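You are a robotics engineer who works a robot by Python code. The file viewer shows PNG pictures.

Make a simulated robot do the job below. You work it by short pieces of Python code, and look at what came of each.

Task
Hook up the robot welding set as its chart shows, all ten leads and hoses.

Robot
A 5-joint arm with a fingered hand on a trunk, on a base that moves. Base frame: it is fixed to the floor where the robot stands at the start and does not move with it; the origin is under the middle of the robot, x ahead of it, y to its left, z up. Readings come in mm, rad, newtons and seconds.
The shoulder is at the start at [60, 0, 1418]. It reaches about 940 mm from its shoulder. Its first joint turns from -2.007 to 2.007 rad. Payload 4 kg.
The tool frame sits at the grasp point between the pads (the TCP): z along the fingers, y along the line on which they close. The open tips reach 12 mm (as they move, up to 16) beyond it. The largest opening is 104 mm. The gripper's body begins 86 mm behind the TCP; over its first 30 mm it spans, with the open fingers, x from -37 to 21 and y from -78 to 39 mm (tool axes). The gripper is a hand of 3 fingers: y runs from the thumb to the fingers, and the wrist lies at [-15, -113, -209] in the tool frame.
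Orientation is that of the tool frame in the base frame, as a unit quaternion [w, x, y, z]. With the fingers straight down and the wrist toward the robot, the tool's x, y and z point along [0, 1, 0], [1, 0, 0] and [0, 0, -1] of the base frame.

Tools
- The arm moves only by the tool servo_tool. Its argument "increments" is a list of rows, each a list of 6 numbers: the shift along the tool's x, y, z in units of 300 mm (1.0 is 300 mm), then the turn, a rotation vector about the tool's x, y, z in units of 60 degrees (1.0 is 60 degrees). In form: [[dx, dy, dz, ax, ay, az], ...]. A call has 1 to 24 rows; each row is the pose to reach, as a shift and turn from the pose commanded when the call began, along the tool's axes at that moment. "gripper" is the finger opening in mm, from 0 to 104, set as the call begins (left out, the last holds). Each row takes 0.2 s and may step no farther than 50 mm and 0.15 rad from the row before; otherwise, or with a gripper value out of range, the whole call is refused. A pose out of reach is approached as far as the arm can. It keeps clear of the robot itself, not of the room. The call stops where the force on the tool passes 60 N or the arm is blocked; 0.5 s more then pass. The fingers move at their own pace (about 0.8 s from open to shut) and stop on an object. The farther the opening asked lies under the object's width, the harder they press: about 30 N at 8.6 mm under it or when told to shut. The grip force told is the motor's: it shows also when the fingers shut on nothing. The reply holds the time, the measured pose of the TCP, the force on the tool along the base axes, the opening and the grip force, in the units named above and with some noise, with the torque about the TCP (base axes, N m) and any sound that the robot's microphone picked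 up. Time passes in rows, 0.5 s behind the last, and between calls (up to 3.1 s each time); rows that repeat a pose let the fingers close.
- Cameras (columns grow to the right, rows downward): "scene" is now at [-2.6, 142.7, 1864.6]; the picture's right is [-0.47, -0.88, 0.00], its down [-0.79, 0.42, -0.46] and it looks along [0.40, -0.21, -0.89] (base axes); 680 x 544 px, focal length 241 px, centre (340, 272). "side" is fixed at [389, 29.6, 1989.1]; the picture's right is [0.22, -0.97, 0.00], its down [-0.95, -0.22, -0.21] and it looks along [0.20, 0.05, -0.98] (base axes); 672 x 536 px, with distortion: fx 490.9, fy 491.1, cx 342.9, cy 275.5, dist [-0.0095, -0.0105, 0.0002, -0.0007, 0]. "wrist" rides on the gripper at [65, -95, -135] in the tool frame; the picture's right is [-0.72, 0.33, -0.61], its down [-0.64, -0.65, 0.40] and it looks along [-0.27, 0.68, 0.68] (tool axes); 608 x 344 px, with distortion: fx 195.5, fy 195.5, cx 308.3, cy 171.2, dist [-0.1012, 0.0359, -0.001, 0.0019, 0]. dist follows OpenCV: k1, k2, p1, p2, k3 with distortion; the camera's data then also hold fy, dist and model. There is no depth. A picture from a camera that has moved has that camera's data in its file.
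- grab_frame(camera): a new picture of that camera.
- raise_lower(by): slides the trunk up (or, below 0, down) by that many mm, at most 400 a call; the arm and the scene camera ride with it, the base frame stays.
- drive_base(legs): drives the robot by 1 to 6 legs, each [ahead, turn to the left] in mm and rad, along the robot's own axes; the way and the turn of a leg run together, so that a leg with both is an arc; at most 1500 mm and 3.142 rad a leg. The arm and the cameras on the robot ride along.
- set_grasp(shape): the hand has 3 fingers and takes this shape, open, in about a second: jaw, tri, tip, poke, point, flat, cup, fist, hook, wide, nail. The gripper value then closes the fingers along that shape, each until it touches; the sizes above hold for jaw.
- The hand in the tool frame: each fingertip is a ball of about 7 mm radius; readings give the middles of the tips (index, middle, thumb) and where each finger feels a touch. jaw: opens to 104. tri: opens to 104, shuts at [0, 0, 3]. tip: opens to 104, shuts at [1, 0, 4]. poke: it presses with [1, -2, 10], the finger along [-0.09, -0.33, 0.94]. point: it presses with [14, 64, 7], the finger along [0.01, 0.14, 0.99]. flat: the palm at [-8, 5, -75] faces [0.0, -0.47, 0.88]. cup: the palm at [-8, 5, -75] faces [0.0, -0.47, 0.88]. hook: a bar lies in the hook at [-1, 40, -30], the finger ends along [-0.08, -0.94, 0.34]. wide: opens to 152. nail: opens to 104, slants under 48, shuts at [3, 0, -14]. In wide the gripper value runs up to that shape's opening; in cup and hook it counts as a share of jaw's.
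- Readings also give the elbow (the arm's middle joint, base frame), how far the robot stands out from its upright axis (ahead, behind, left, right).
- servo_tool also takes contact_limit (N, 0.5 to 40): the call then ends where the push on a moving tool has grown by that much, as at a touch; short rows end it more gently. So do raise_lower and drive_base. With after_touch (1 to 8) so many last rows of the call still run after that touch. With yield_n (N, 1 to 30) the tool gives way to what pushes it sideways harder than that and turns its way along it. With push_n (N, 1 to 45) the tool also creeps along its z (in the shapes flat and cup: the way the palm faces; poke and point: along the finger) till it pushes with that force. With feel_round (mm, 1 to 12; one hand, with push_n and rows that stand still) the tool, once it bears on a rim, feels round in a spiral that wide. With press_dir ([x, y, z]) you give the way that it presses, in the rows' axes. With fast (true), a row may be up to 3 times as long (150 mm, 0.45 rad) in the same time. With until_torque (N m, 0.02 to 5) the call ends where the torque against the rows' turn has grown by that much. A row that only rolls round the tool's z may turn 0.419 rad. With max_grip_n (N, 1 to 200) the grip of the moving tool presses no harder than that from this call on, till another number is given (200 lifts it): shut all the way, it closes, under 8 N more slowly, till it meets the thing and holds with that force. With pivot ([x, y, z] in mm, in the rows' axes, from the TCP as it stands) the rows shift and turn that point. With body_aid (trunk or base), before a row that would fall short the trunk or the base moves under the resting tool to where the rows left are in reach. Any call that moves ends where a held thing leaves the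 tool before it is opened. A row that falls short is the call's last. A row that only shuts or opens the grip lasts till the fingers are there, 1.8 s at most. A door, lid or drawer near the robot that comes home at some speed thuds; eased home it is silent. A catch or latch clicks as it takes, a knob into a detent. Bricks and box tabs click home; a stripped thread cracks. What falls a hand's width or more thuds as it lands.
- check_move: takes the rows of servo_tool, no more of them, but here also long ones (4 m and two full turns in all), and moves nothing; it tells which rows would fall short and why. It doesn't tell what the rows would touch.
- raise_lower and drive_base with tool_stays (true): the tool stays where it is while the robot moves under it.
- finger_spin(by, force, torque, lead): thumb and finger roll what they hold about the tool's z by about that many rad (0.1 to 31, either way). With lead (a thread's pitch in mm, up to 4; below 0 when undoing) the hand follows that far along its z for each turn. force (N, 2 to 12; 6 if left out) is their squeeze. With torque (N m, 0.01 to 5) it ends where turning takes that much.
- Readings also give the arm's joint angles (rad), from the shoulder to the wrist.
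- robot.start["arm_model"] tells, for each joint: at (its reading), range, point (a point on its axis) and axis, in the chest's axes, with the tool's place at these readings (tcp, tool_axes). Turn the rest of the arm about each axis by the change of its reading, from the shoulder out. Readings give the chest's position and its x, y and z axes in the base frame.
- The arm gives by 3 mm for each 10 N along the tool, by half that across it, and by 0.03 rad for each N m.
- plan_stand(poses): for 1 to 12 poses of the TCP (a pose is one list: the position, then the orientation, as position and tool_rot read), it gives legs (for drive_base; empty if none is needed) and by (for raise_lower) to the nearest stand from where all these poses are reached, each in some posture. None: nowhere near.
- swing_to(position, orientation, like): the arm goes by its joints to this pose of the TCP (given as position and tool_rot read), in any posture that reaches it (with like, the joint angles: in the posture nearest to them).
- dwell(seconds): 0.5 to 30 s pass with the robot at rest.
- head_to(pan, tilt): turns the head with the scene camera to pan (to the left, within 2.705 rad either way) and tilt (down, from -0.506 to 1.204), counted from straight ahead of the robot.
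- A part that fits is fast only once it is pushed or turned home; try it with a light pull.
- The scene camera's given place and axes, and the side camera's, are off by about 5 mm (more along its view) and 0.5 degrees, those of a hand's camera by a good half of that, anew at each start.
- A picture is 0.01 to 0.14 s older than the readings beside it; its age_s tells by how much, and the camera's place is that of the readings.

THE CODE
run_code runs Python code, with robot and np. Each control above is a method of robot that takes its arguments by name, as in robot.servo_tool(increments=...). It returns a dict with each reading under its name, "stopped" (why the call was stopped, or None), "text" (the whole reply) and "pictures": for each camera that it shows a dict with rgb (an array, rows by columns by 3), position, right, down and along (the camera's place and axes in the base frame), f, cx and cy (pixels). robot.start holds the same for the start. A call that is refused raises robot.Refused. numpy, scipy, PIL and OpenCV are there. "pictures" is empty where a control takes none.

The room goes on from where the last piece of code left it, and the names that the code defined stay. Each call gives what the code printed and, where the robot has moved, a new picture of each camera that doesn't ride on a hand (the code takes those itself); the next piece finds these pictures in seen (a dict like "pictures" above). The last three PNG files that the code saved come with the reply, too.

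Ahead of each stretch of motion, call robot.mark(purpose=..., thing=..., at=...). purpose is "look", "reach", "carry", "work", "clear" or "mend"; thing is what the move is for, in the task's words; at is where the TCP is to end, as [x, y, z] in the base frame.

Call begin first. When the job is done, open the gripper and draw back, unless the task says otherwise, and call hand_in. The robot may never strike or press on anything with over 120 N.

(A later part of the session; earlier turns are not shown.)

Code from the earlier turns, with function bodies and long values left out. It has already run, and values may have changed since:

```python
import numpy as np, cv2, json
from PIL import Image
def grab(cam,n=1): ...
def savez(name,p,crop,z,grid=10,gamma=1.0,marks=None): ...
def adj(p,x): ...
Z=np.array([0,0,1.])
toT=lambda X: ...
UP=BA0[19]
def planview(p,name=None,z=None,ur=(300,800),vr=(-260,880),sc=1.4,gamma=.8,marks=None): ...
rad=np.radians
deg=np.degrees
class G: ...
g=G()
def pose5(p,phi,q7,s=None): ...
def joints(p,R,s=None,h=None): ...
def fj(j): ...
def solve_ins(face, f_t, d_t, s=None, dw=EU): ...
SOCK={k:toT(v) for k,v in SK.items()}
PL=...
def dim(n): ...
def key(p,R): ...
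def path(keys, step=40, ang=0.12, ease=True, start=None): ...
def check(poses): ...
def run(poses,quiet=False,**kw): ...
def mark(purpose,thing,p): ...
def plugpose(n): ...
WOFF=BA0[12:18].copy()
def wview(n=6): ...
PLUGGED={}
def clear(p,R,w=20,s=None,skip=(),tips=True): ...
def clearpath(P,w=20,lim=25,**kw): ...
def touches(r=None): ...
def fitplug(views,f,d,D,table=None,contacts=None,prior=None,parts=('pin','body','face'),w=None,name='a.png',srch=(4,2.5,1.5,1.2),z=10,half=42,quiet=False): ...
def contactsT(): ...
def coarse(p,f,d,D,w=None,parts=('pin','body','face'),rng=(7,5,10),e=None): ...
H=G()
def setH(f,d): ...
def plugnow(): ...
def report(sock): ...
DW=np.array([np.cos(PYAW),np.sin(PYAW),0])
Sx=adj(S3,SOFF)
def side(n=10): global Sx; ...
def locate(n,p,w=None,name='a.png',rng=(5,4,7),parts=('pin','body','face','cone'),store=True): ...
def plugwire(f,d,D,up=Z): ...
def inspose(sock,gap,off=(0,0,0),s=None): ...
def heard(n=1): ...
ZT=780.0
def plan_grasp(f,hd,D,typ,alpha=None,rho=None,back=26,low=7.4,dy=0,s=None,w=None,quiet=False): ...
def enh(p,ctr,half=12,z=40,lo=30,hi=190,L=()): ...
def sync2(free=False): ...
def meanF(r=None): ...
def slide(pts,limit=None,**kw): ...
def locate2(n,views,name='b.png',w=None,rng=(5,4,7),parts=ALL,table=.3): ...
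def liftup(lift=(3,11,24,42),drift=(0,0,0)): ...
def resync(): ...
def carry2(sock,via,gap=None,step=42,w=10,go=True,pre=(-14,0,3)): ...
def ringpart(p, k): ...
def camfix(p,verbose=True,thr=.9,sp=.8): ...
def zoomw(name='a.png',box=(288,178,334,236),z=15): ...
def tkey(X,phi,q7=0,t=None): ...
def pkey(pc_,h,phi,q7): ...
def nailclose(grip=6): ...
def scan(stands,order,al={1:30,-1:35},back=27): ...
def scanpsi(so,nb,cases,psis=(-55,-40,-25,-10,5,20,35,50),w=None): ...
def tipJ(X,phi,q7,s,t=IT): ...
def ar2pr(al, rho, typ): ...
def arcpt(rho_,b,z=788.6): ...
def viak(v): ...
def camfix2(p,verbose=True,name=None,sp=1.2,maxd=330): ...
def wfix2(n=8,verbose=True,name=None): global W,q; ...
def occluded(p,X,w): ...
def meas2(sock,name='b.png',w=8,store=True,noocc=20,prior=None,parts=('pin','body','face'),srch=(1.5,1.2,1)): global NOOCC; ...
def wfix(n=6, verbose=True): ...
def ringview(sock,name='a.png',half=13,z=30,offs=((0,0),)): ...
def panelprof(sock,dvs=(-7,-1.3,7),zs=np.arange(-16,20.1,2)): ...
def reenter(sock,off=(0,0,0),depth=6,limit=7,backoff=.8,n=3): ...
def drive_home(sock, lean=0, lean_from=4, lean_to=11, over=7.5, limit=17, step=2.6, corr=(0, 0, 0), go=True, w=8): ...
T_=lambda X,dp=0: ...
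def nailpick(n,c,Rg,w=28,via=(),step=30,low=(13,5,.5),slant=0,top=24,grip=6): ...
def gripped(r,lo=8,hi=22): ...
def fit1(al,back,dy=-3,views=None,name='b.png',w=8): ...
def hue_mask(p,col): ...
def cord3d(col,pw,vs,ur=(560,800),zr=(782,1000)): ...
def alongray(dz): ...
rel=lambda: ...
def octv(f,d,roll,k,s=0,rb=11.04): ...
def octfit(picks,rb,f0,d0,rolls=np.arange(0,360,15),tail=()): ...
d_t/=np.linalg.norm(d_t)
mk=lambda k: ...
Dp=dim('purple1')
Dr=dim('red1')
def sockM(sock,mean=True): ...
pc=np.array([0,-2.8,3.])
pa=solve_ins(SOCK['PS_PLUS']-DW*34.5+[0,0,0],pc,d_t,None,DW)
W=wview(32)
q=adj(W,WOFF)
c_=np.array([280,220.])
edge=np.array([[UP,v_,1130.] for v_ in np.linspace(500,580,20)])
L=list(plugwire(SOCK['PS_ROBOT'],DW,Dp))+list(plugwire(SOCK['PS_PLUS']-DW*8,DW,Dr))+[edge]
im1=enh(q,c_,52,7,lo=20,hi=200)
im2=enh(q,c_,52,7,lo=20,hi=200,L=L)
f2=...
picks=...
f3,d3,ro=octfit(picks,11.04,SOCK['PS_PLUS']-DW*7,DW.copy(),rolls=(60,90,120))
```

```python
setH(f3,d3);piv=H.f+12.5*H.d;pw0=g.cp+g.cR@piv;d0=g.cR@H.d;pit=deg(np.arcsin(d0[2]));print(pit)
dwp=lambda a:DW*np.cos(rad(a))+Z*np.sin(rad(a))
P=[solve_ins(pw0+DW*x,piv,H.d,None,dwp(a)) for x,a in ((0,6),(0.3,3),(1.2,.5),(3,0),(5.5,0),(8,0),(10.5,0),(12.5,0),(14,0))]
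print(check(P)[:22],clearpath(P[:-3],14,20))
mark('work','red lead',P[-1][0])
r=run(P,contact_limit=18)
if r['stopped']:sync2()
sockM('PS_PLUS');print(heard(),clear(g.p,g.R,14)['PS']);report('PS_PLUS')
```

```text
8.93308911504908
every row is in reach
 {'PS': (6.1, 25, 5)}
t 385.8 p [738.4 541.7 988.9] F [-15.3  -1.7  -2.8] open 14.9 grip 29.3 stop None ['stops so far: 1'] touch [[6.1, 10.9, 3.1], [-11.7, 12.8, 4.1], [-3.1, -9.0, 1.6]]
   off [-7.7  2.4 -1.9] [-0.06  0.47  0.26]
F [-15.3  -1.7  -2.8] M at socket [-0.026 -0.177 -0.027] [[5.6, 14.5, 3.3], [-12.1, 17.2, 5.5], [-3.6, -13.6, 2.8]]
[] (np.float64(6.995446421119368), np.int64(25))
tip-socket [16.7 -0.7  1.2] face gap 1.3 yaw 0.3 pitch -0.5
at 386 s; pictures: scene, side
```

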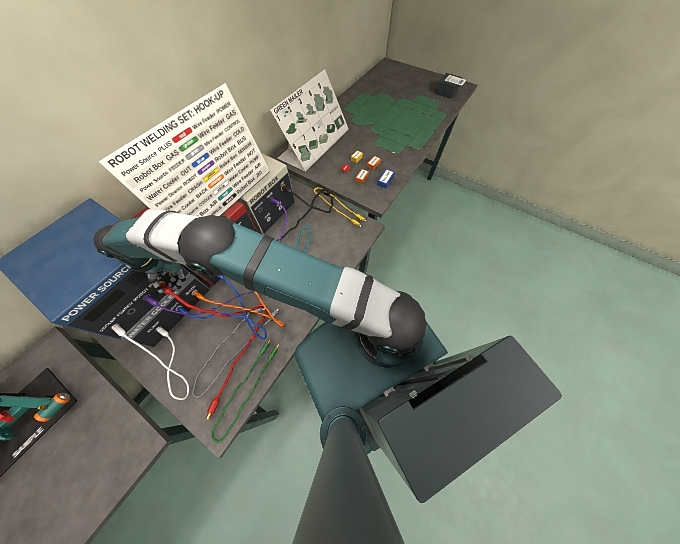

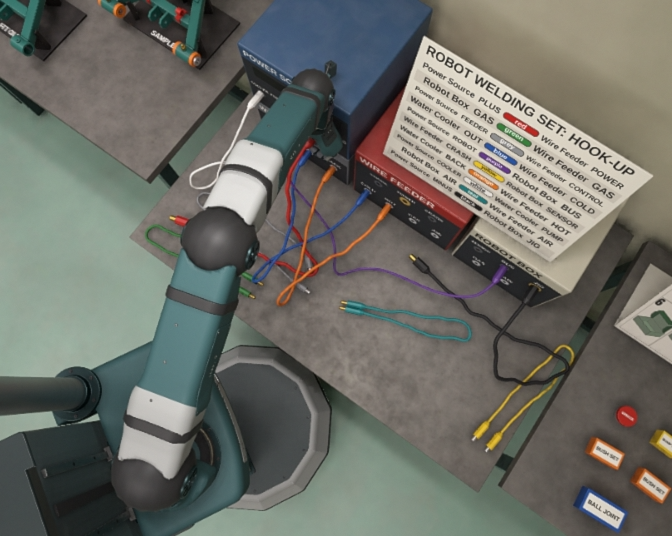

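```python
r=slide([(1.5,0,-.2),(3,0,-.3),(4.2,0,-.3)],limit=9)
if r['stopped']:sync2()
sockM('PS_PLUS');print(heard(),clear(g.p,g.R,14)['PS']);report('PS_PLUS')
```

```text
t 386.6 p [745.2 540.9 989.1] F [-14.5   0.4  -2.9] open 15.4 grip 30.1 stop None ['heard: snap', 'stops so far: 1'] touch [[5.3, 10.7, 2.6], [-13.2, 11.8, 4.3], [-3.0, -10.1, 2.2]]
   off [-5.1  1.5 -1.4] [-0.01  0.31  0.31]
  mean F [-14.5   0.4  -2.9] [-0.01, 0.01, 0.0] [[5.6, 14.5, 3.3], [-12.1, 17.2, 5.5], [-3.6, -13.6, 2.8]] ['heard: snap']
F [-14.5   0.4  -2.9] M at socket [-0.006 -0.149 -0.059] [[5.6, 14.5, 3.3], [-12.1, 17.2, 5.5], [-3.6, -13.6, 2.8]]
['heard: snap'] (np.float64(0.4503830096183492), np.int64(25))
tip-socket [23.5 -1.5  1.6] face gap -5.5 yaw 0.3 pitch -0.3
at 387 s; pictures: scene, side
```

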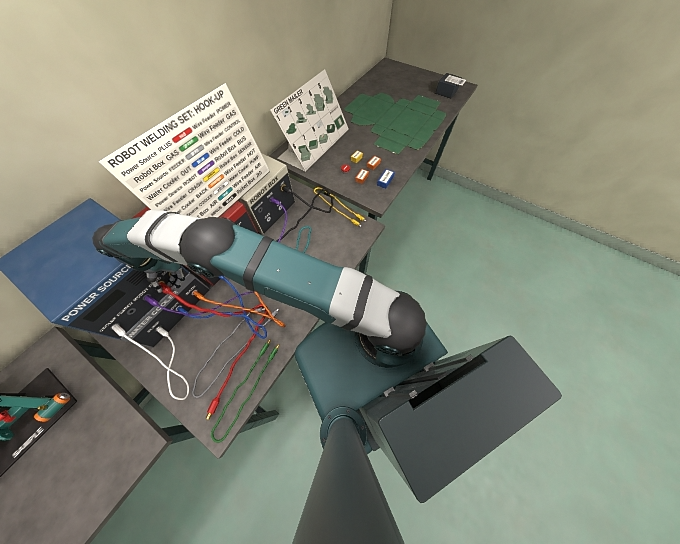

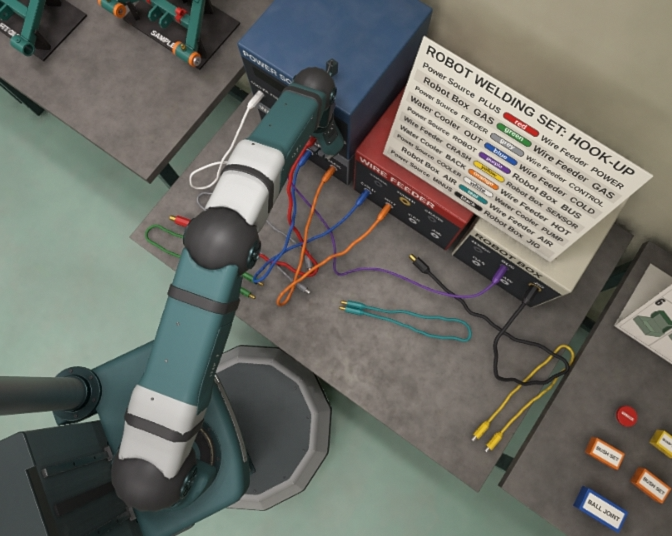

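```python
side(32);PL['black1']=(702,203,85)
f,d=locate('black1',Sx,name='a.png');hd=np.arctan2(d[1],d[0])
for al in (0,2,5):
    c,Rg=plan_grasp(f,hd,dim('black1'),1,alpha=al,rho=0,back=24,low=8.8);print(c.round(1),clearpath([(c,Rg)],32,30))
planview(Sx,'b.png')
```

```text
face [701.1 202.7 790.2] heading 78.9 pitch -0.0 rb 10.9 n [55] rms 0.58 sd [0.4 0.4 0.2 0.9 0.5 0.2]
alpha 0.0 rho 0.0 turn -4.1 D560 r507 radial-15 j1 13 j2 1.24 j4 1.50 j6 -0.25 roll-0 pitch53 tips along [-19.2 -36.  -22.6] height [8.8 9.1 9.1]
[696.5 179.1 792.1] {'WF': (12.3, 4, 0), 'RB': (24.2, 13, 0), 'table': (1.1, 18, 0)}
alpha 2.0 rho 0.0 turn -6.9 D559 r506 radial-15 j1 13 j2 1.24 j4 1.50 j6 -0.25 roll3 pitch53 tips along [-20.  -36.7 -21.6] height [9.1 8.8 9.2]
[696.5 179.1 792.2] {'WF': (12.9, 4, 0), 'RB': (23.9, 13, 0), 'table': (1.2, 18, 0)}
alpha 5.0 rho 0.0 turn -11.1 D558 r503 radial-16 j1 13 j2 1.24 j4 1.51 j6 -0.26 roll8 pitch53 tips along [-21.2 -37.6 -20.2] height [10.   8.8  9.8]
[696.5 179.1 792.7] {'WF': (14.1, 4, 0), 'RB': (24.5, 13, 0), 'table': (1.3, 9, 0)}
at 387 s; pictures: a.png, b.png
```

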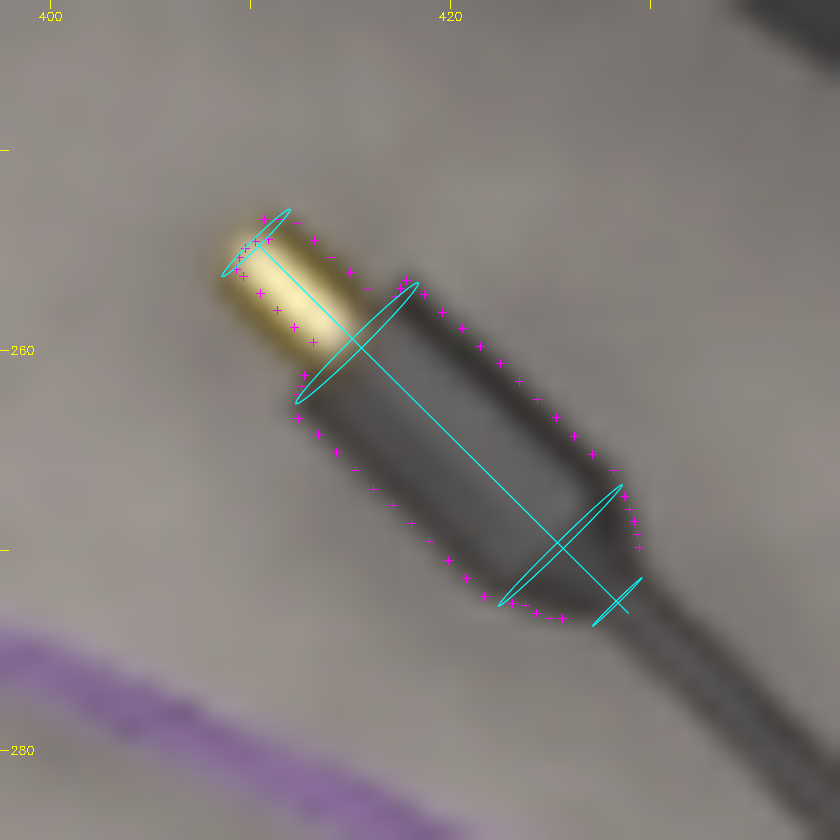

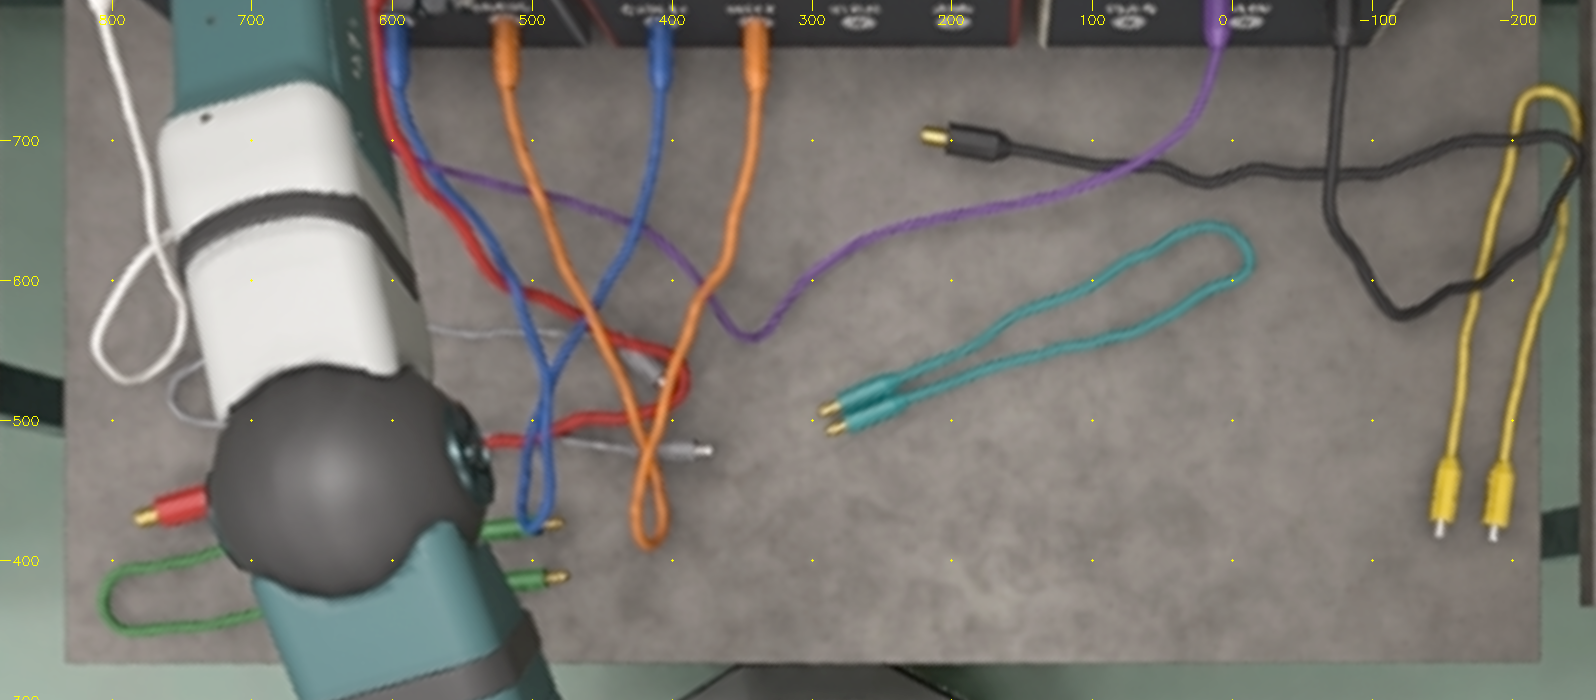

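```python
c,Rg=plan_grasp(f,hd,dim('black1'),1,alpha=3,rho=0,back=23,low=8.8);kg=key(c,Rg);kc=key(g.cp,g.cR)
mix=lambda v,a:np.r_[v,kc[3:]*(1-a)+kg[3:]*a]
PLUGGED['PS_PLUS']='red1'
k0=kc.copy();df=g.p-g.cp;k0[:3]=g.cp+df*[1,.3,.3]-DW*3;zt=g.cR[:,2];mk=lambda k:(k[:3],pose5(k[:3],k[3],k[4]))
ks=[k0+np.r_[-zt*24-DW*5,rad(-2),0],mix((700,500,1028),.2),mix((680,350,985),.6),mix((694,205,895),.95),kg+np.r_[Z*46,0,0]]
P=[mk(k0)]*2+path(ks,step=44,start=k0);cw=clearpath(P[2:],32,14);ck=check(P);print(len(P),cw,ck[:22])
if ck.startswith('every') and all(v[0]>2 for k,v in cw.items() if k!='PS_PLUS'):
    mark('clear','red lead',P[4][0]);run([mk((kc+k0)/2),mk(k0)],quiet=True);print('unloaded',g.F.round(1))
    r=run(P[1:7],gripper=32,quiet=True) if False else None
    mark('reach','black lead',c);run(P[1:],gripper=32)
    wfix();side();H.n='black1'
    f,d=locate2('black1',[q,Sx],name='a.png',w=32)
    savez('b.png',q,(0,0,608,344),2,grid=20)
```

```text
alpha 3.0 rho 0.0 turn -8.3 D559 r505 radial-15 j1 13 j2 1.24 j4 1.50 j6 -0.25 roll5 pitch53 tips along [-19.4 -36.  -20.2] height [9.4 8.8 9.4]
19 {'PS': (11.4, 24, 0), 'WF': (13.0, 4, 16)} every row is in reach

t 387.4 p [742.6 540.6 990.2] F [-0.8  0.3 -5.3] open 15.4 grip 30.5 stop None ['stops so far: 1'] touch [[5.5, 11.2, 3.3], [-11.0, 12.2, 3.5], [-0.8, -10.0, 2.1]]
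unloaded [-0.8  0.3 -5.3]
t 392.5 p [696.3 180.3 840.1] F [-0.   0.5  0.3] open 31.6 grip 0.1 stop None ['stops so far: 1'] touch [None, None, None]
   off [-0.4  0.2  1.7] [-0.03  0.25 -0.11]
camfix2 pts 265 [-0.42 -0.47  0.22] sd [0.19 0.24 0.15] rms px 0.21 bias -0.17
face [700.8 205.3 790.2] heading 80.0 pitch -0.1 rb 11.3 n [64, 0] rms 0.54 sd [0.1 0.2 0.2 0.4 0.5 0.1]
at 393 s; pictures: scene, side, a.png, b.png
```

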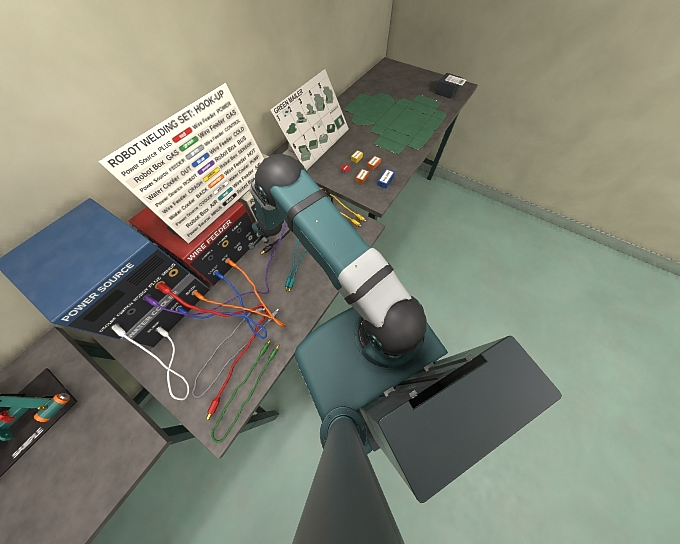

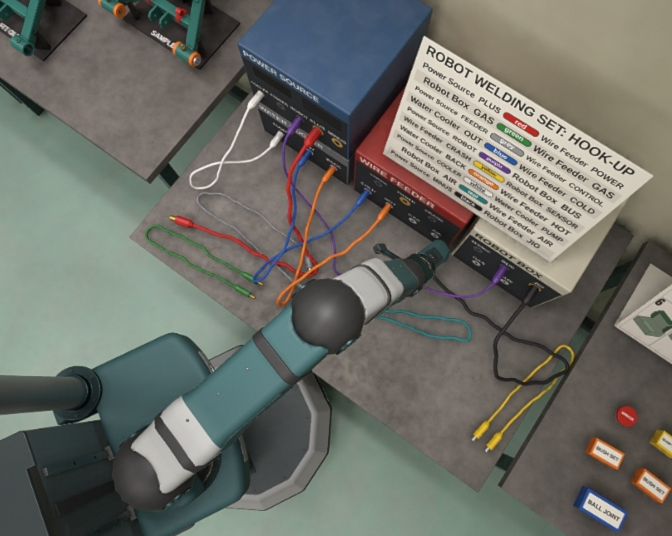

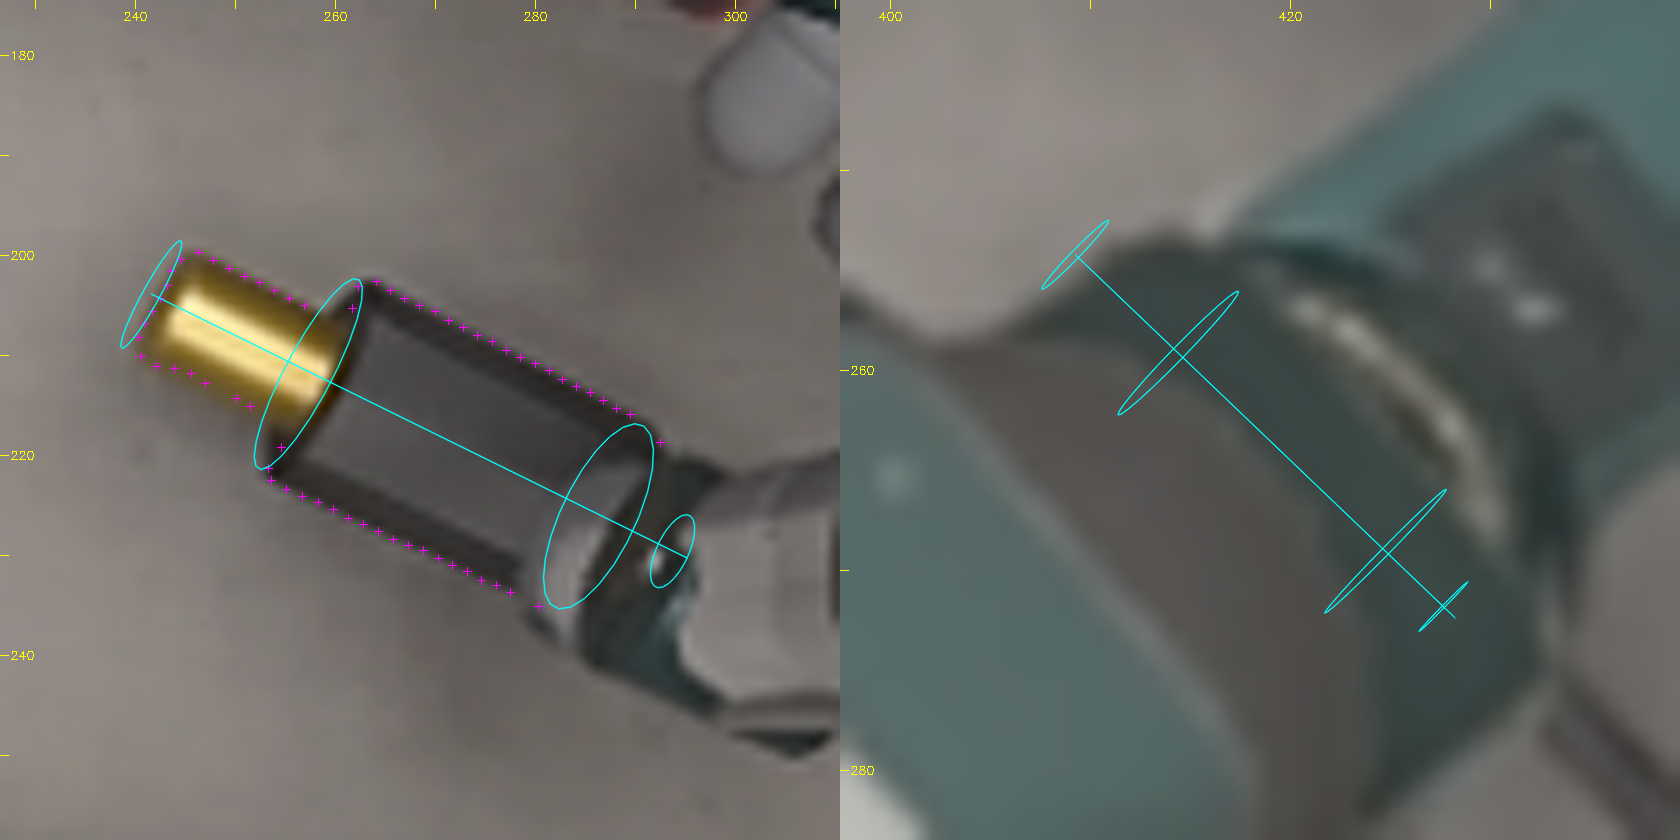

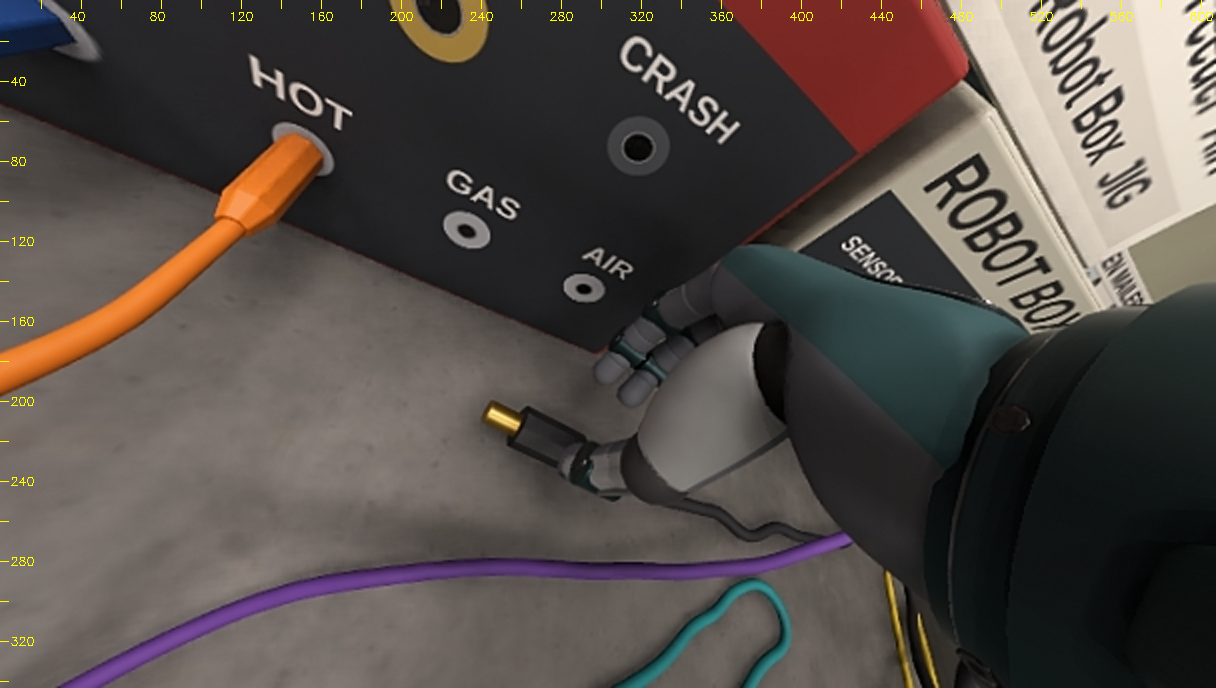

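```python
PL['black1']=(700.8,204,80);f,d,hd=plugpose('black1');sync2(True)
c,Rg=plan_grasp(f,hd,dim('black1'),1,alpha=3,rho=0,back=24,low=8.6);kg=key(c,Rg)
P=path([kg+np.r_[Z*16,0,0],kg],step=14);mark('reach','black lead',c)
r=run(P,gripper=32)
rel=lambda:[(round(float((t-f)@d),1),round(float(np.cross(d,t-f)[2]),1),round(float(t[2]-ZT),1)) for t in (g.p+np.array(g.r['fingertips'])@g.R.T)]
print(rel())
if abs(g.F[2])<4 and max(x[2] for x in rel())<12:
    r=run([(g.cp,g.cR)]*3,gripper=0,max_grip_n=200);print(r['fingertips'],rel())
    if gripped(r):r=liftup(lift=(3,11,24,42),drift=(0,8,0))
wfix();savez('a.png',q,(230,150,350,250),8,grid=10,gamma=.6)
```

```text
alpha 3.0 rho 0.0 turn -9.4 D559 r505 radial-15 j1 13 j2 1.24 j4 1.50 j6 -0.25 roll5 pitch53 tips along [-20.7 -37.3 -20.9] height [9.2 8.6 9.2]
t 394.2 p [695.8 179.  791.9] F [-0.1 -1.1  1.9] open 31.9 grip 0.0 stop None ['stops so far: 1'] touch [None, [-15.2, 20.5, 11.5], None]
   off [-0.8 -1.3 -0.3] [-0.07  0.14 -0.1 ]
[(-22.6, -23.0, 8.1), (-39.7, -20.0, 7.0), (-21.4, 24.5, 8.6)]
t 395.3 p [695.3 178.7 791.5] F [0.  0.4 0.9] open 22.5 grip 15.6 stop None ['mean force: [0.33, -0.32, 2.19]', 'stops so far: 1'] touch [[3.6, 10.9, 7.9], [-16.0, 16.8, 11.0], [1.9, -14.6, 3.6]]
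   off [-1.3 -1.6 -0.7] [-0.17  0.19 -0.18]
[[6.5, 13.1, 4.2], [-10.6, 17.5, 2.4], [-0.1, -21.3, 2.2]] [(-21.4, -13.0, 7.5), (-39.1, -14.5, 8.5), (-22.3, 22.0, 9.3)]
camfix2 pts 231 [-0.2  -0.74 -0.3 ] sd [0.15 0.16 0.1 ] rms px 0.14 bias -0.12
at 395 s; pictures: scene, side, a.png
```

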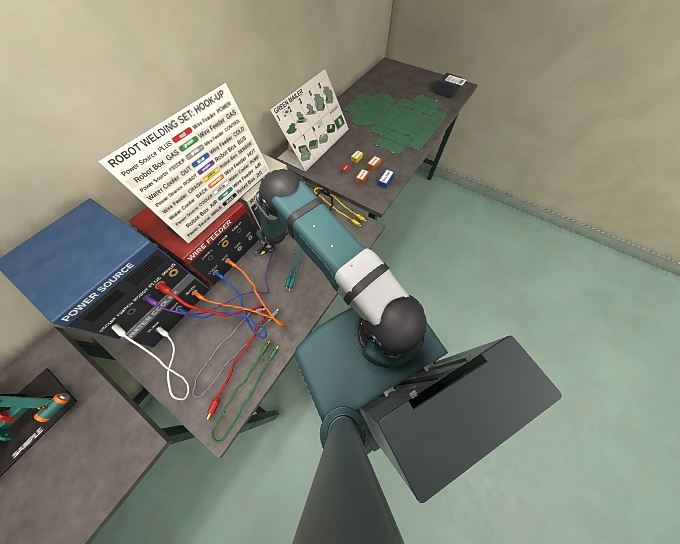

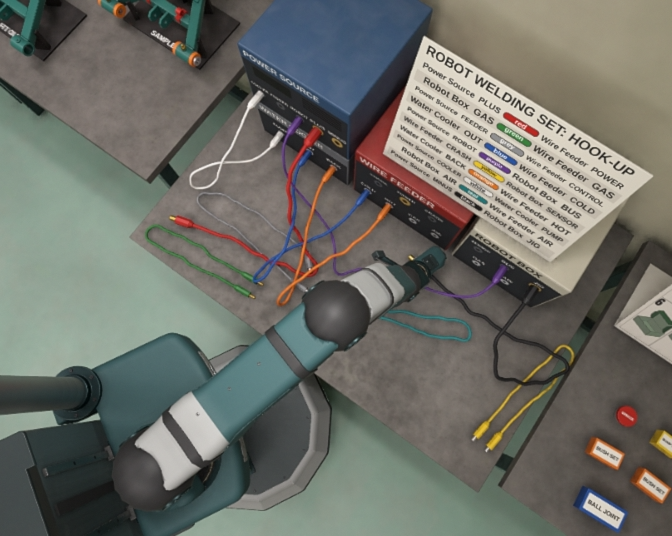

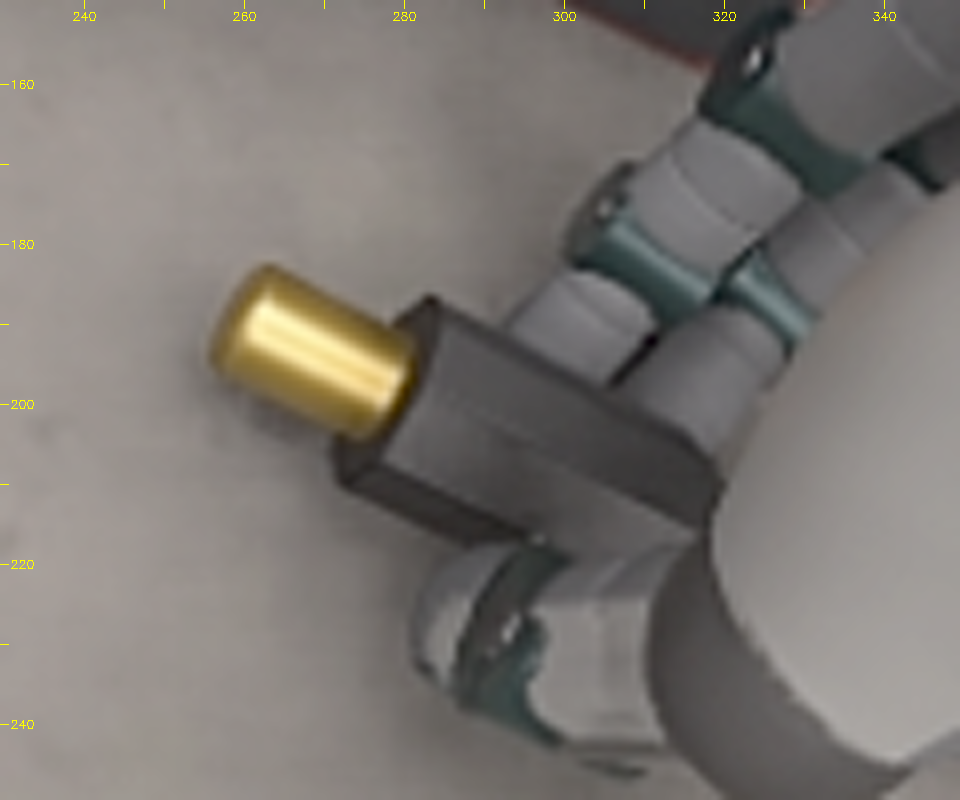

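```python
P=[(g.cp+Z*1.8,g.cR)]*3
r=run(P,gripper=0,max_grip_n=200);print(r['fingertips'],rel())
if gripped(r) and r['finger_force']>27:r=liftup(lift=(4,12,25,42),drift=(0,8,0))
wfix();savez('a.png',q,(230,150,350,250),8,grid=10,gamma=.6)
```

```text
t 396.0 p [696.5 178.8 792.8] F [ 0.3 -0.2 -0.1] open 17.5 grip 30.6 stop None ['mean force: [-0.41, -0.54, -0.55]', 'stops so far: 1'] touch [[4.1, 9.7, 3.1], [-11.6, 10.7, 3.1], [0.0, -12.0, 1.7]]
   off [-0.1 -1.6 -1.1] [-0.21  0.19 -0.13]
[[5.3, 12.4, 2.9], [-11.1, 15.1, 3.5], [-1.3, -16.7, 2.3]] [(-22.2, -13.3, 10.2), (-38.8, -13.3, 8.8), (-24.0, 16.5, 10.5)]
t 397.7 p [696.8 188.7 835.1] F [-0.  -1.2 -0.7] open 17.5 grip 29.7 stop None ['stops so far: 1'] touch [[3.8, 8.9, 3.8], [-12.0, 11.5, 3.5], [-0.3, -11.7, 1.4]]
   off [ 0.1  0.3 -0.8] [-0.08  0.02  0.05]
[[5.3, 12.4, 2.9], [-11.0, 16.4, 2.9], [-1.3, -16.7, 2.3]]
camfix2 pts 270 [-0.2  -0.05 -0.12] sd [0.16 0.2  0.13] rms px 0.23 bias -0.17
at 398 s; pictures: scene, side, a.png
```

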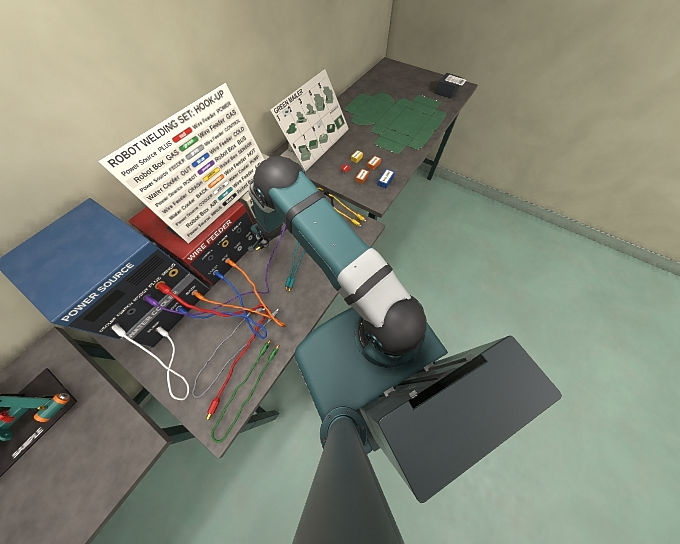

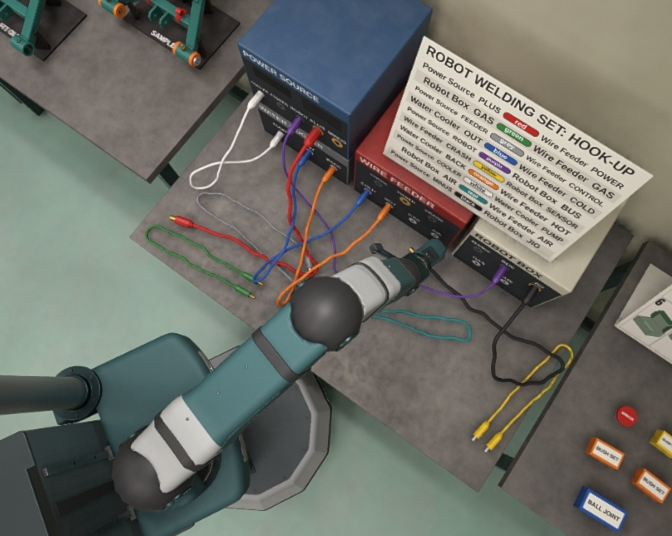

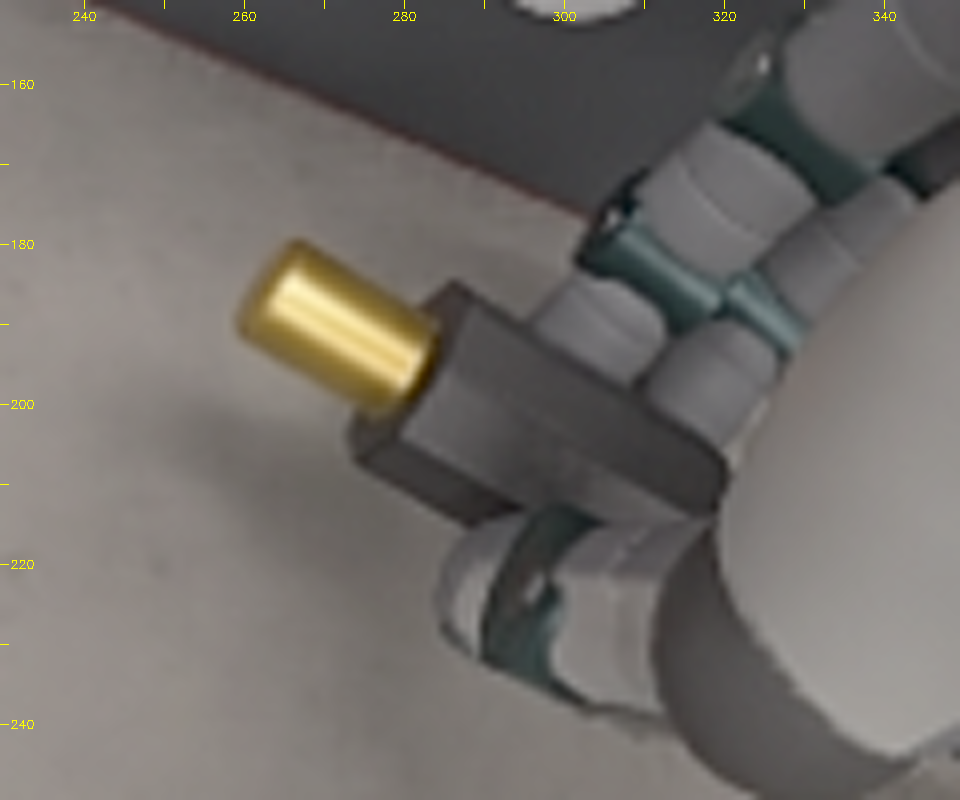

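```python
H.d=np.array([.98,-.18,.02]);H.d/=np.linalg.norm(H.d);H.f=np.array([22,-5,3.5]);f,d=plugnow();D_=dim('black1')
f1,d1=coarse(q,f,d,D_,15,('pin','body','face'),(4,3,6),e=np.cross(d,f-toT(q['position'])))
f2,d2=fitplug([q],f1,d1,D_,contacts=contactsT(),w=15,srch=(2,1.5,1.2,1),parts=('pin','body','face'),name='a.png');setH(f2,d2)
print(H.f.round(1),H.d.round(3),[(round(float((t-H.f)@H.d),1)) for t in touches()])
for tl in (0,2,12):
    H.tilt=tl;p1,R1=inspose('PS_MINUS',0);print(fj(joints(p1,R1)),clearpath([(p1,R1)],15,30),p1.round(1),deg(key(p1,R1)[3:]),'cam',(inspose('PS_MINUS',27)[0]+R1@[65,-95,-135]).round(0))
```

```text
face [700.8 211.8 833.6] heading 78.2 pitch 0.6 rb 11.2 n [49] rms 0.48 sd [0.6 1.  1.3 1.9 2.9 0.1]
[22.8 -3.5  2.7] [ 0.992 -0.119  0.041] [-20.3, -36.3, -22.0]
D653 r653 radial12 j1 40 j2 1.12 j4 0.94 j6 1.12 roll108 pitch92 {'PS': (-1.5, 25, 0), 'WF': (11.2, 6, 0), 'PS_PLUS': (23.4, 18, 0)} [744.  489.4 985. ] [ 92.277 108.306] cam [ 787.  478. 1147.]
D645 r645 radial12 j1 40 j2 1.09 j4 1.01 j6 1.05 roll108 pitch90 {'PS': (1.6, 25, 0), 'WF': (11.8, 6, 0), 'PS_PLUS': (23.3, 18, 0)} [744.  489.4 983.8] [ 90.236 108.298] cam [ 782.  476. 1149.]
D605 r604 radial12 j1 40 j2 0.98 j4 1.26 j6 0.72 roll108 pitch80 {'PS': (7.4, 2, 0), 'WF': (10.4, 4, 0), 'PS_PLUS': (23.1, 18, 0)} [744.3 489.4 977.9] [ 80.039 108.034] cam [ 752.  471. 1151.]
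at 398 s; pictures: a.png
```

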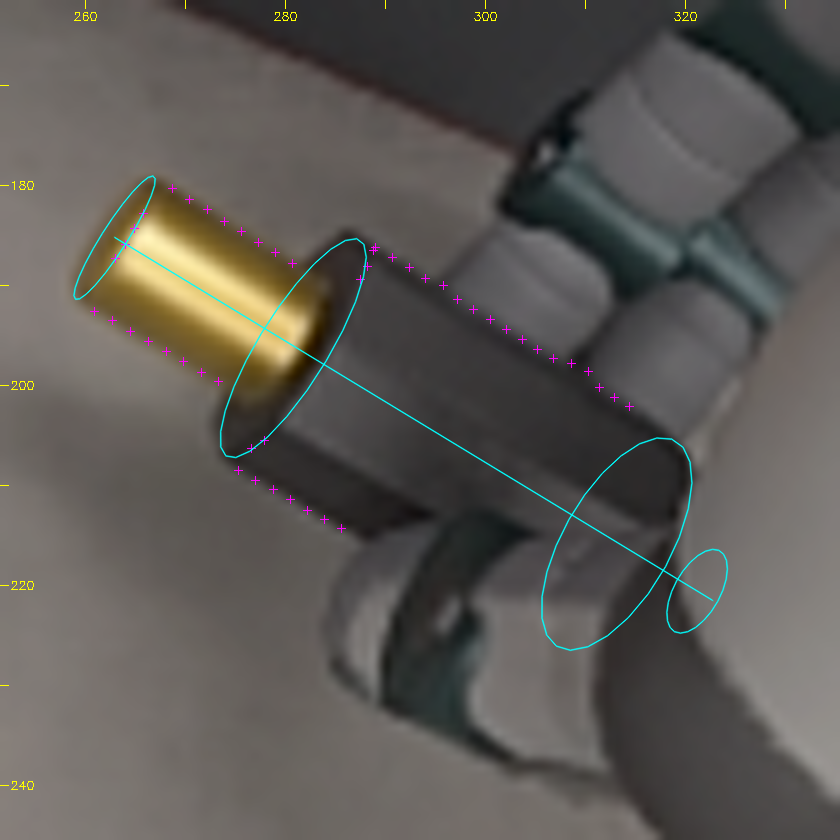

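```python
H.tilt=11
ok=carry2('PS_MINUS',via=[(694,212,890,.06),(684,320,965,.42),(684,425,988,.82)],gap=27,step=36,w=15,pre=(-16,-8,4))
wfix2(16);side();print(g.r['fingertips'])
savez('a.png',q,(150,90,450,320),4,grid=10,gamma=.7)
savez('b.png',q,(250,168,325,228),14,grid=5,gamma=.5)
```

```text
17 final D609 r608 radial12 j1 40 j2 0.99 j4 1.24 j6 0.75 roll108 pitch81 {'PS': (7.6, 2, 0), 'WF': (10.7, 4, 0)} way {} D 501..582 every row is in reach

t 401.5 p [717.2 489.3 978. ] F [-1.2  0.  -1. ] open 17.0 grip 30.3 stop None ['stops so far: 1'] touch [[4.1, 7.9, 2.5], [-12.2, 11.7, 3.2], [-1.5, -12.1, 1.3]]
   off [-0.   0.  -0.5] [-0.02  0.26 -0.  ]
camfix2 pts 285 [ 2.54 -1.26  6.26] sd [0.26 0.29 0.38] rms px 0.59 bias 0.16
[[4.9, 12.4, 3.2], [-11.6, 15.5, 3.3], [-1.9, -16.9, 1.2]]
at 401 s; pictures: scene, side, a.png, b.png
```

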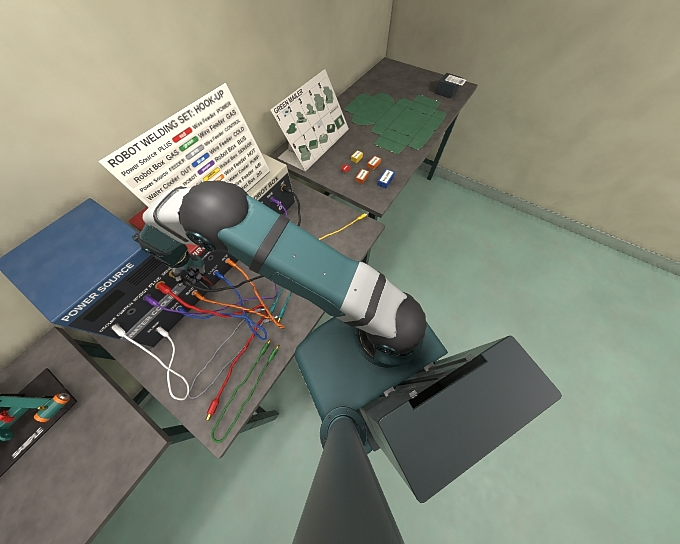

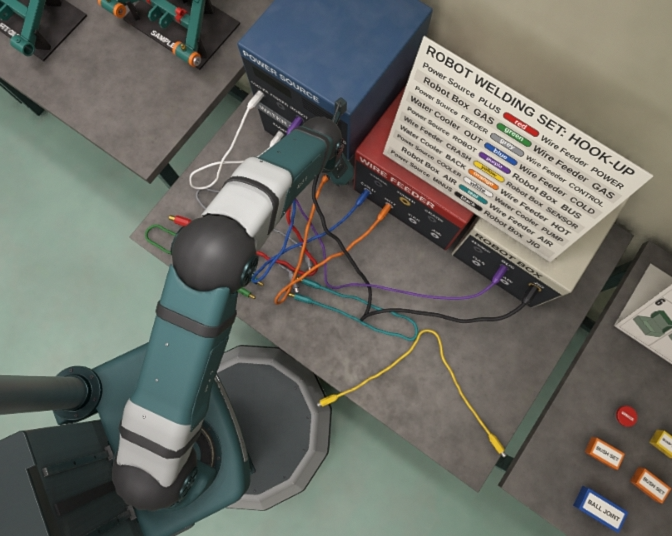

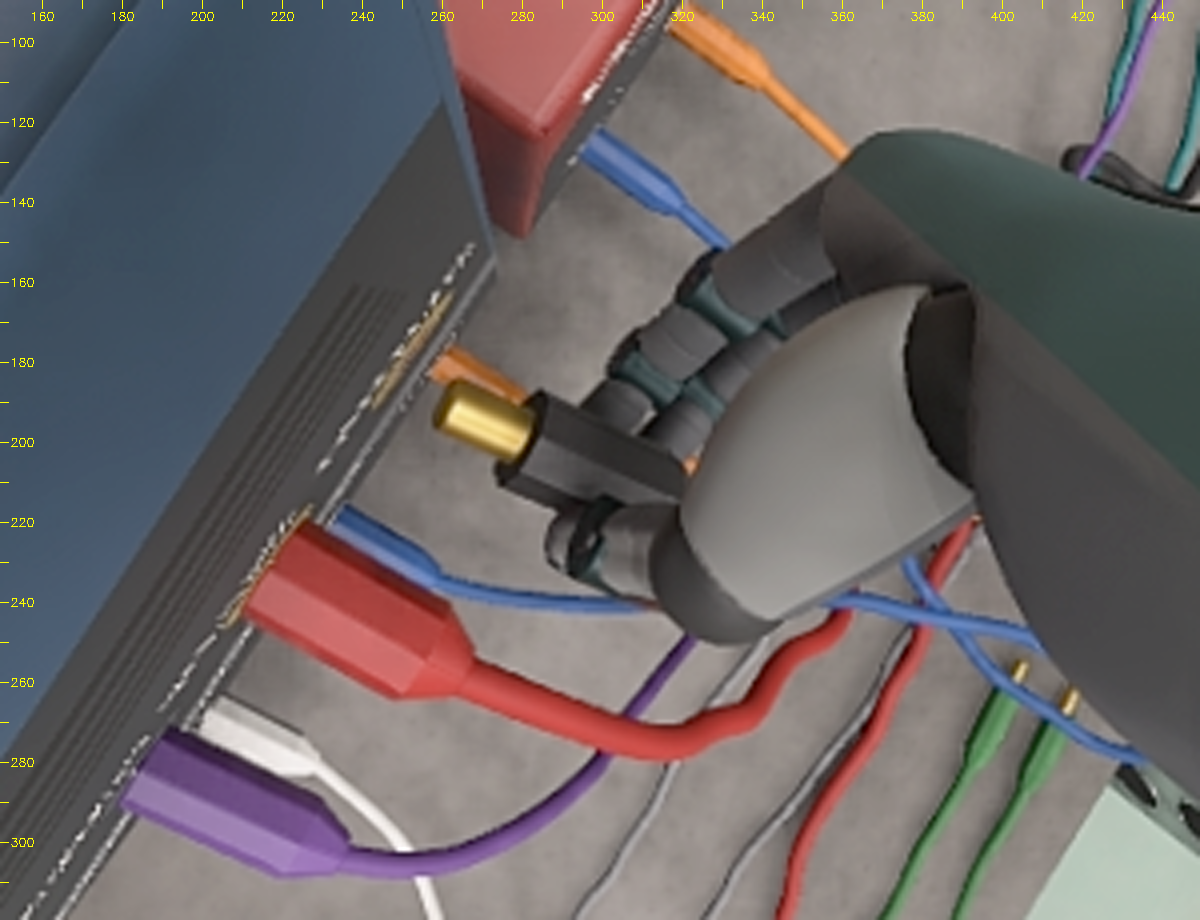

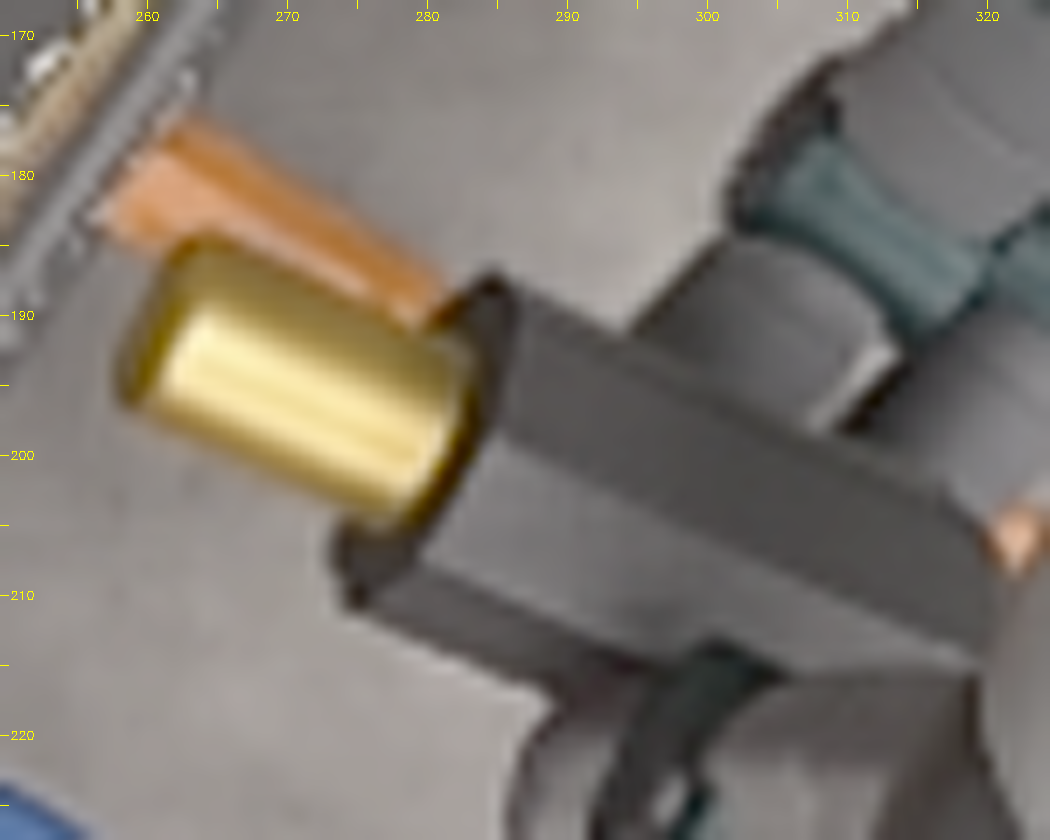

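```python
side(24);planview(Sx,'a.png',ur=(180,800),vr=(-300,640),sc=1.6)
sc_=grab('scene',12);savez('b.png',sc_,(230,170,420,330),6,grid=10)
```

```text
at 401 s; pictures: a.png, b.png
```

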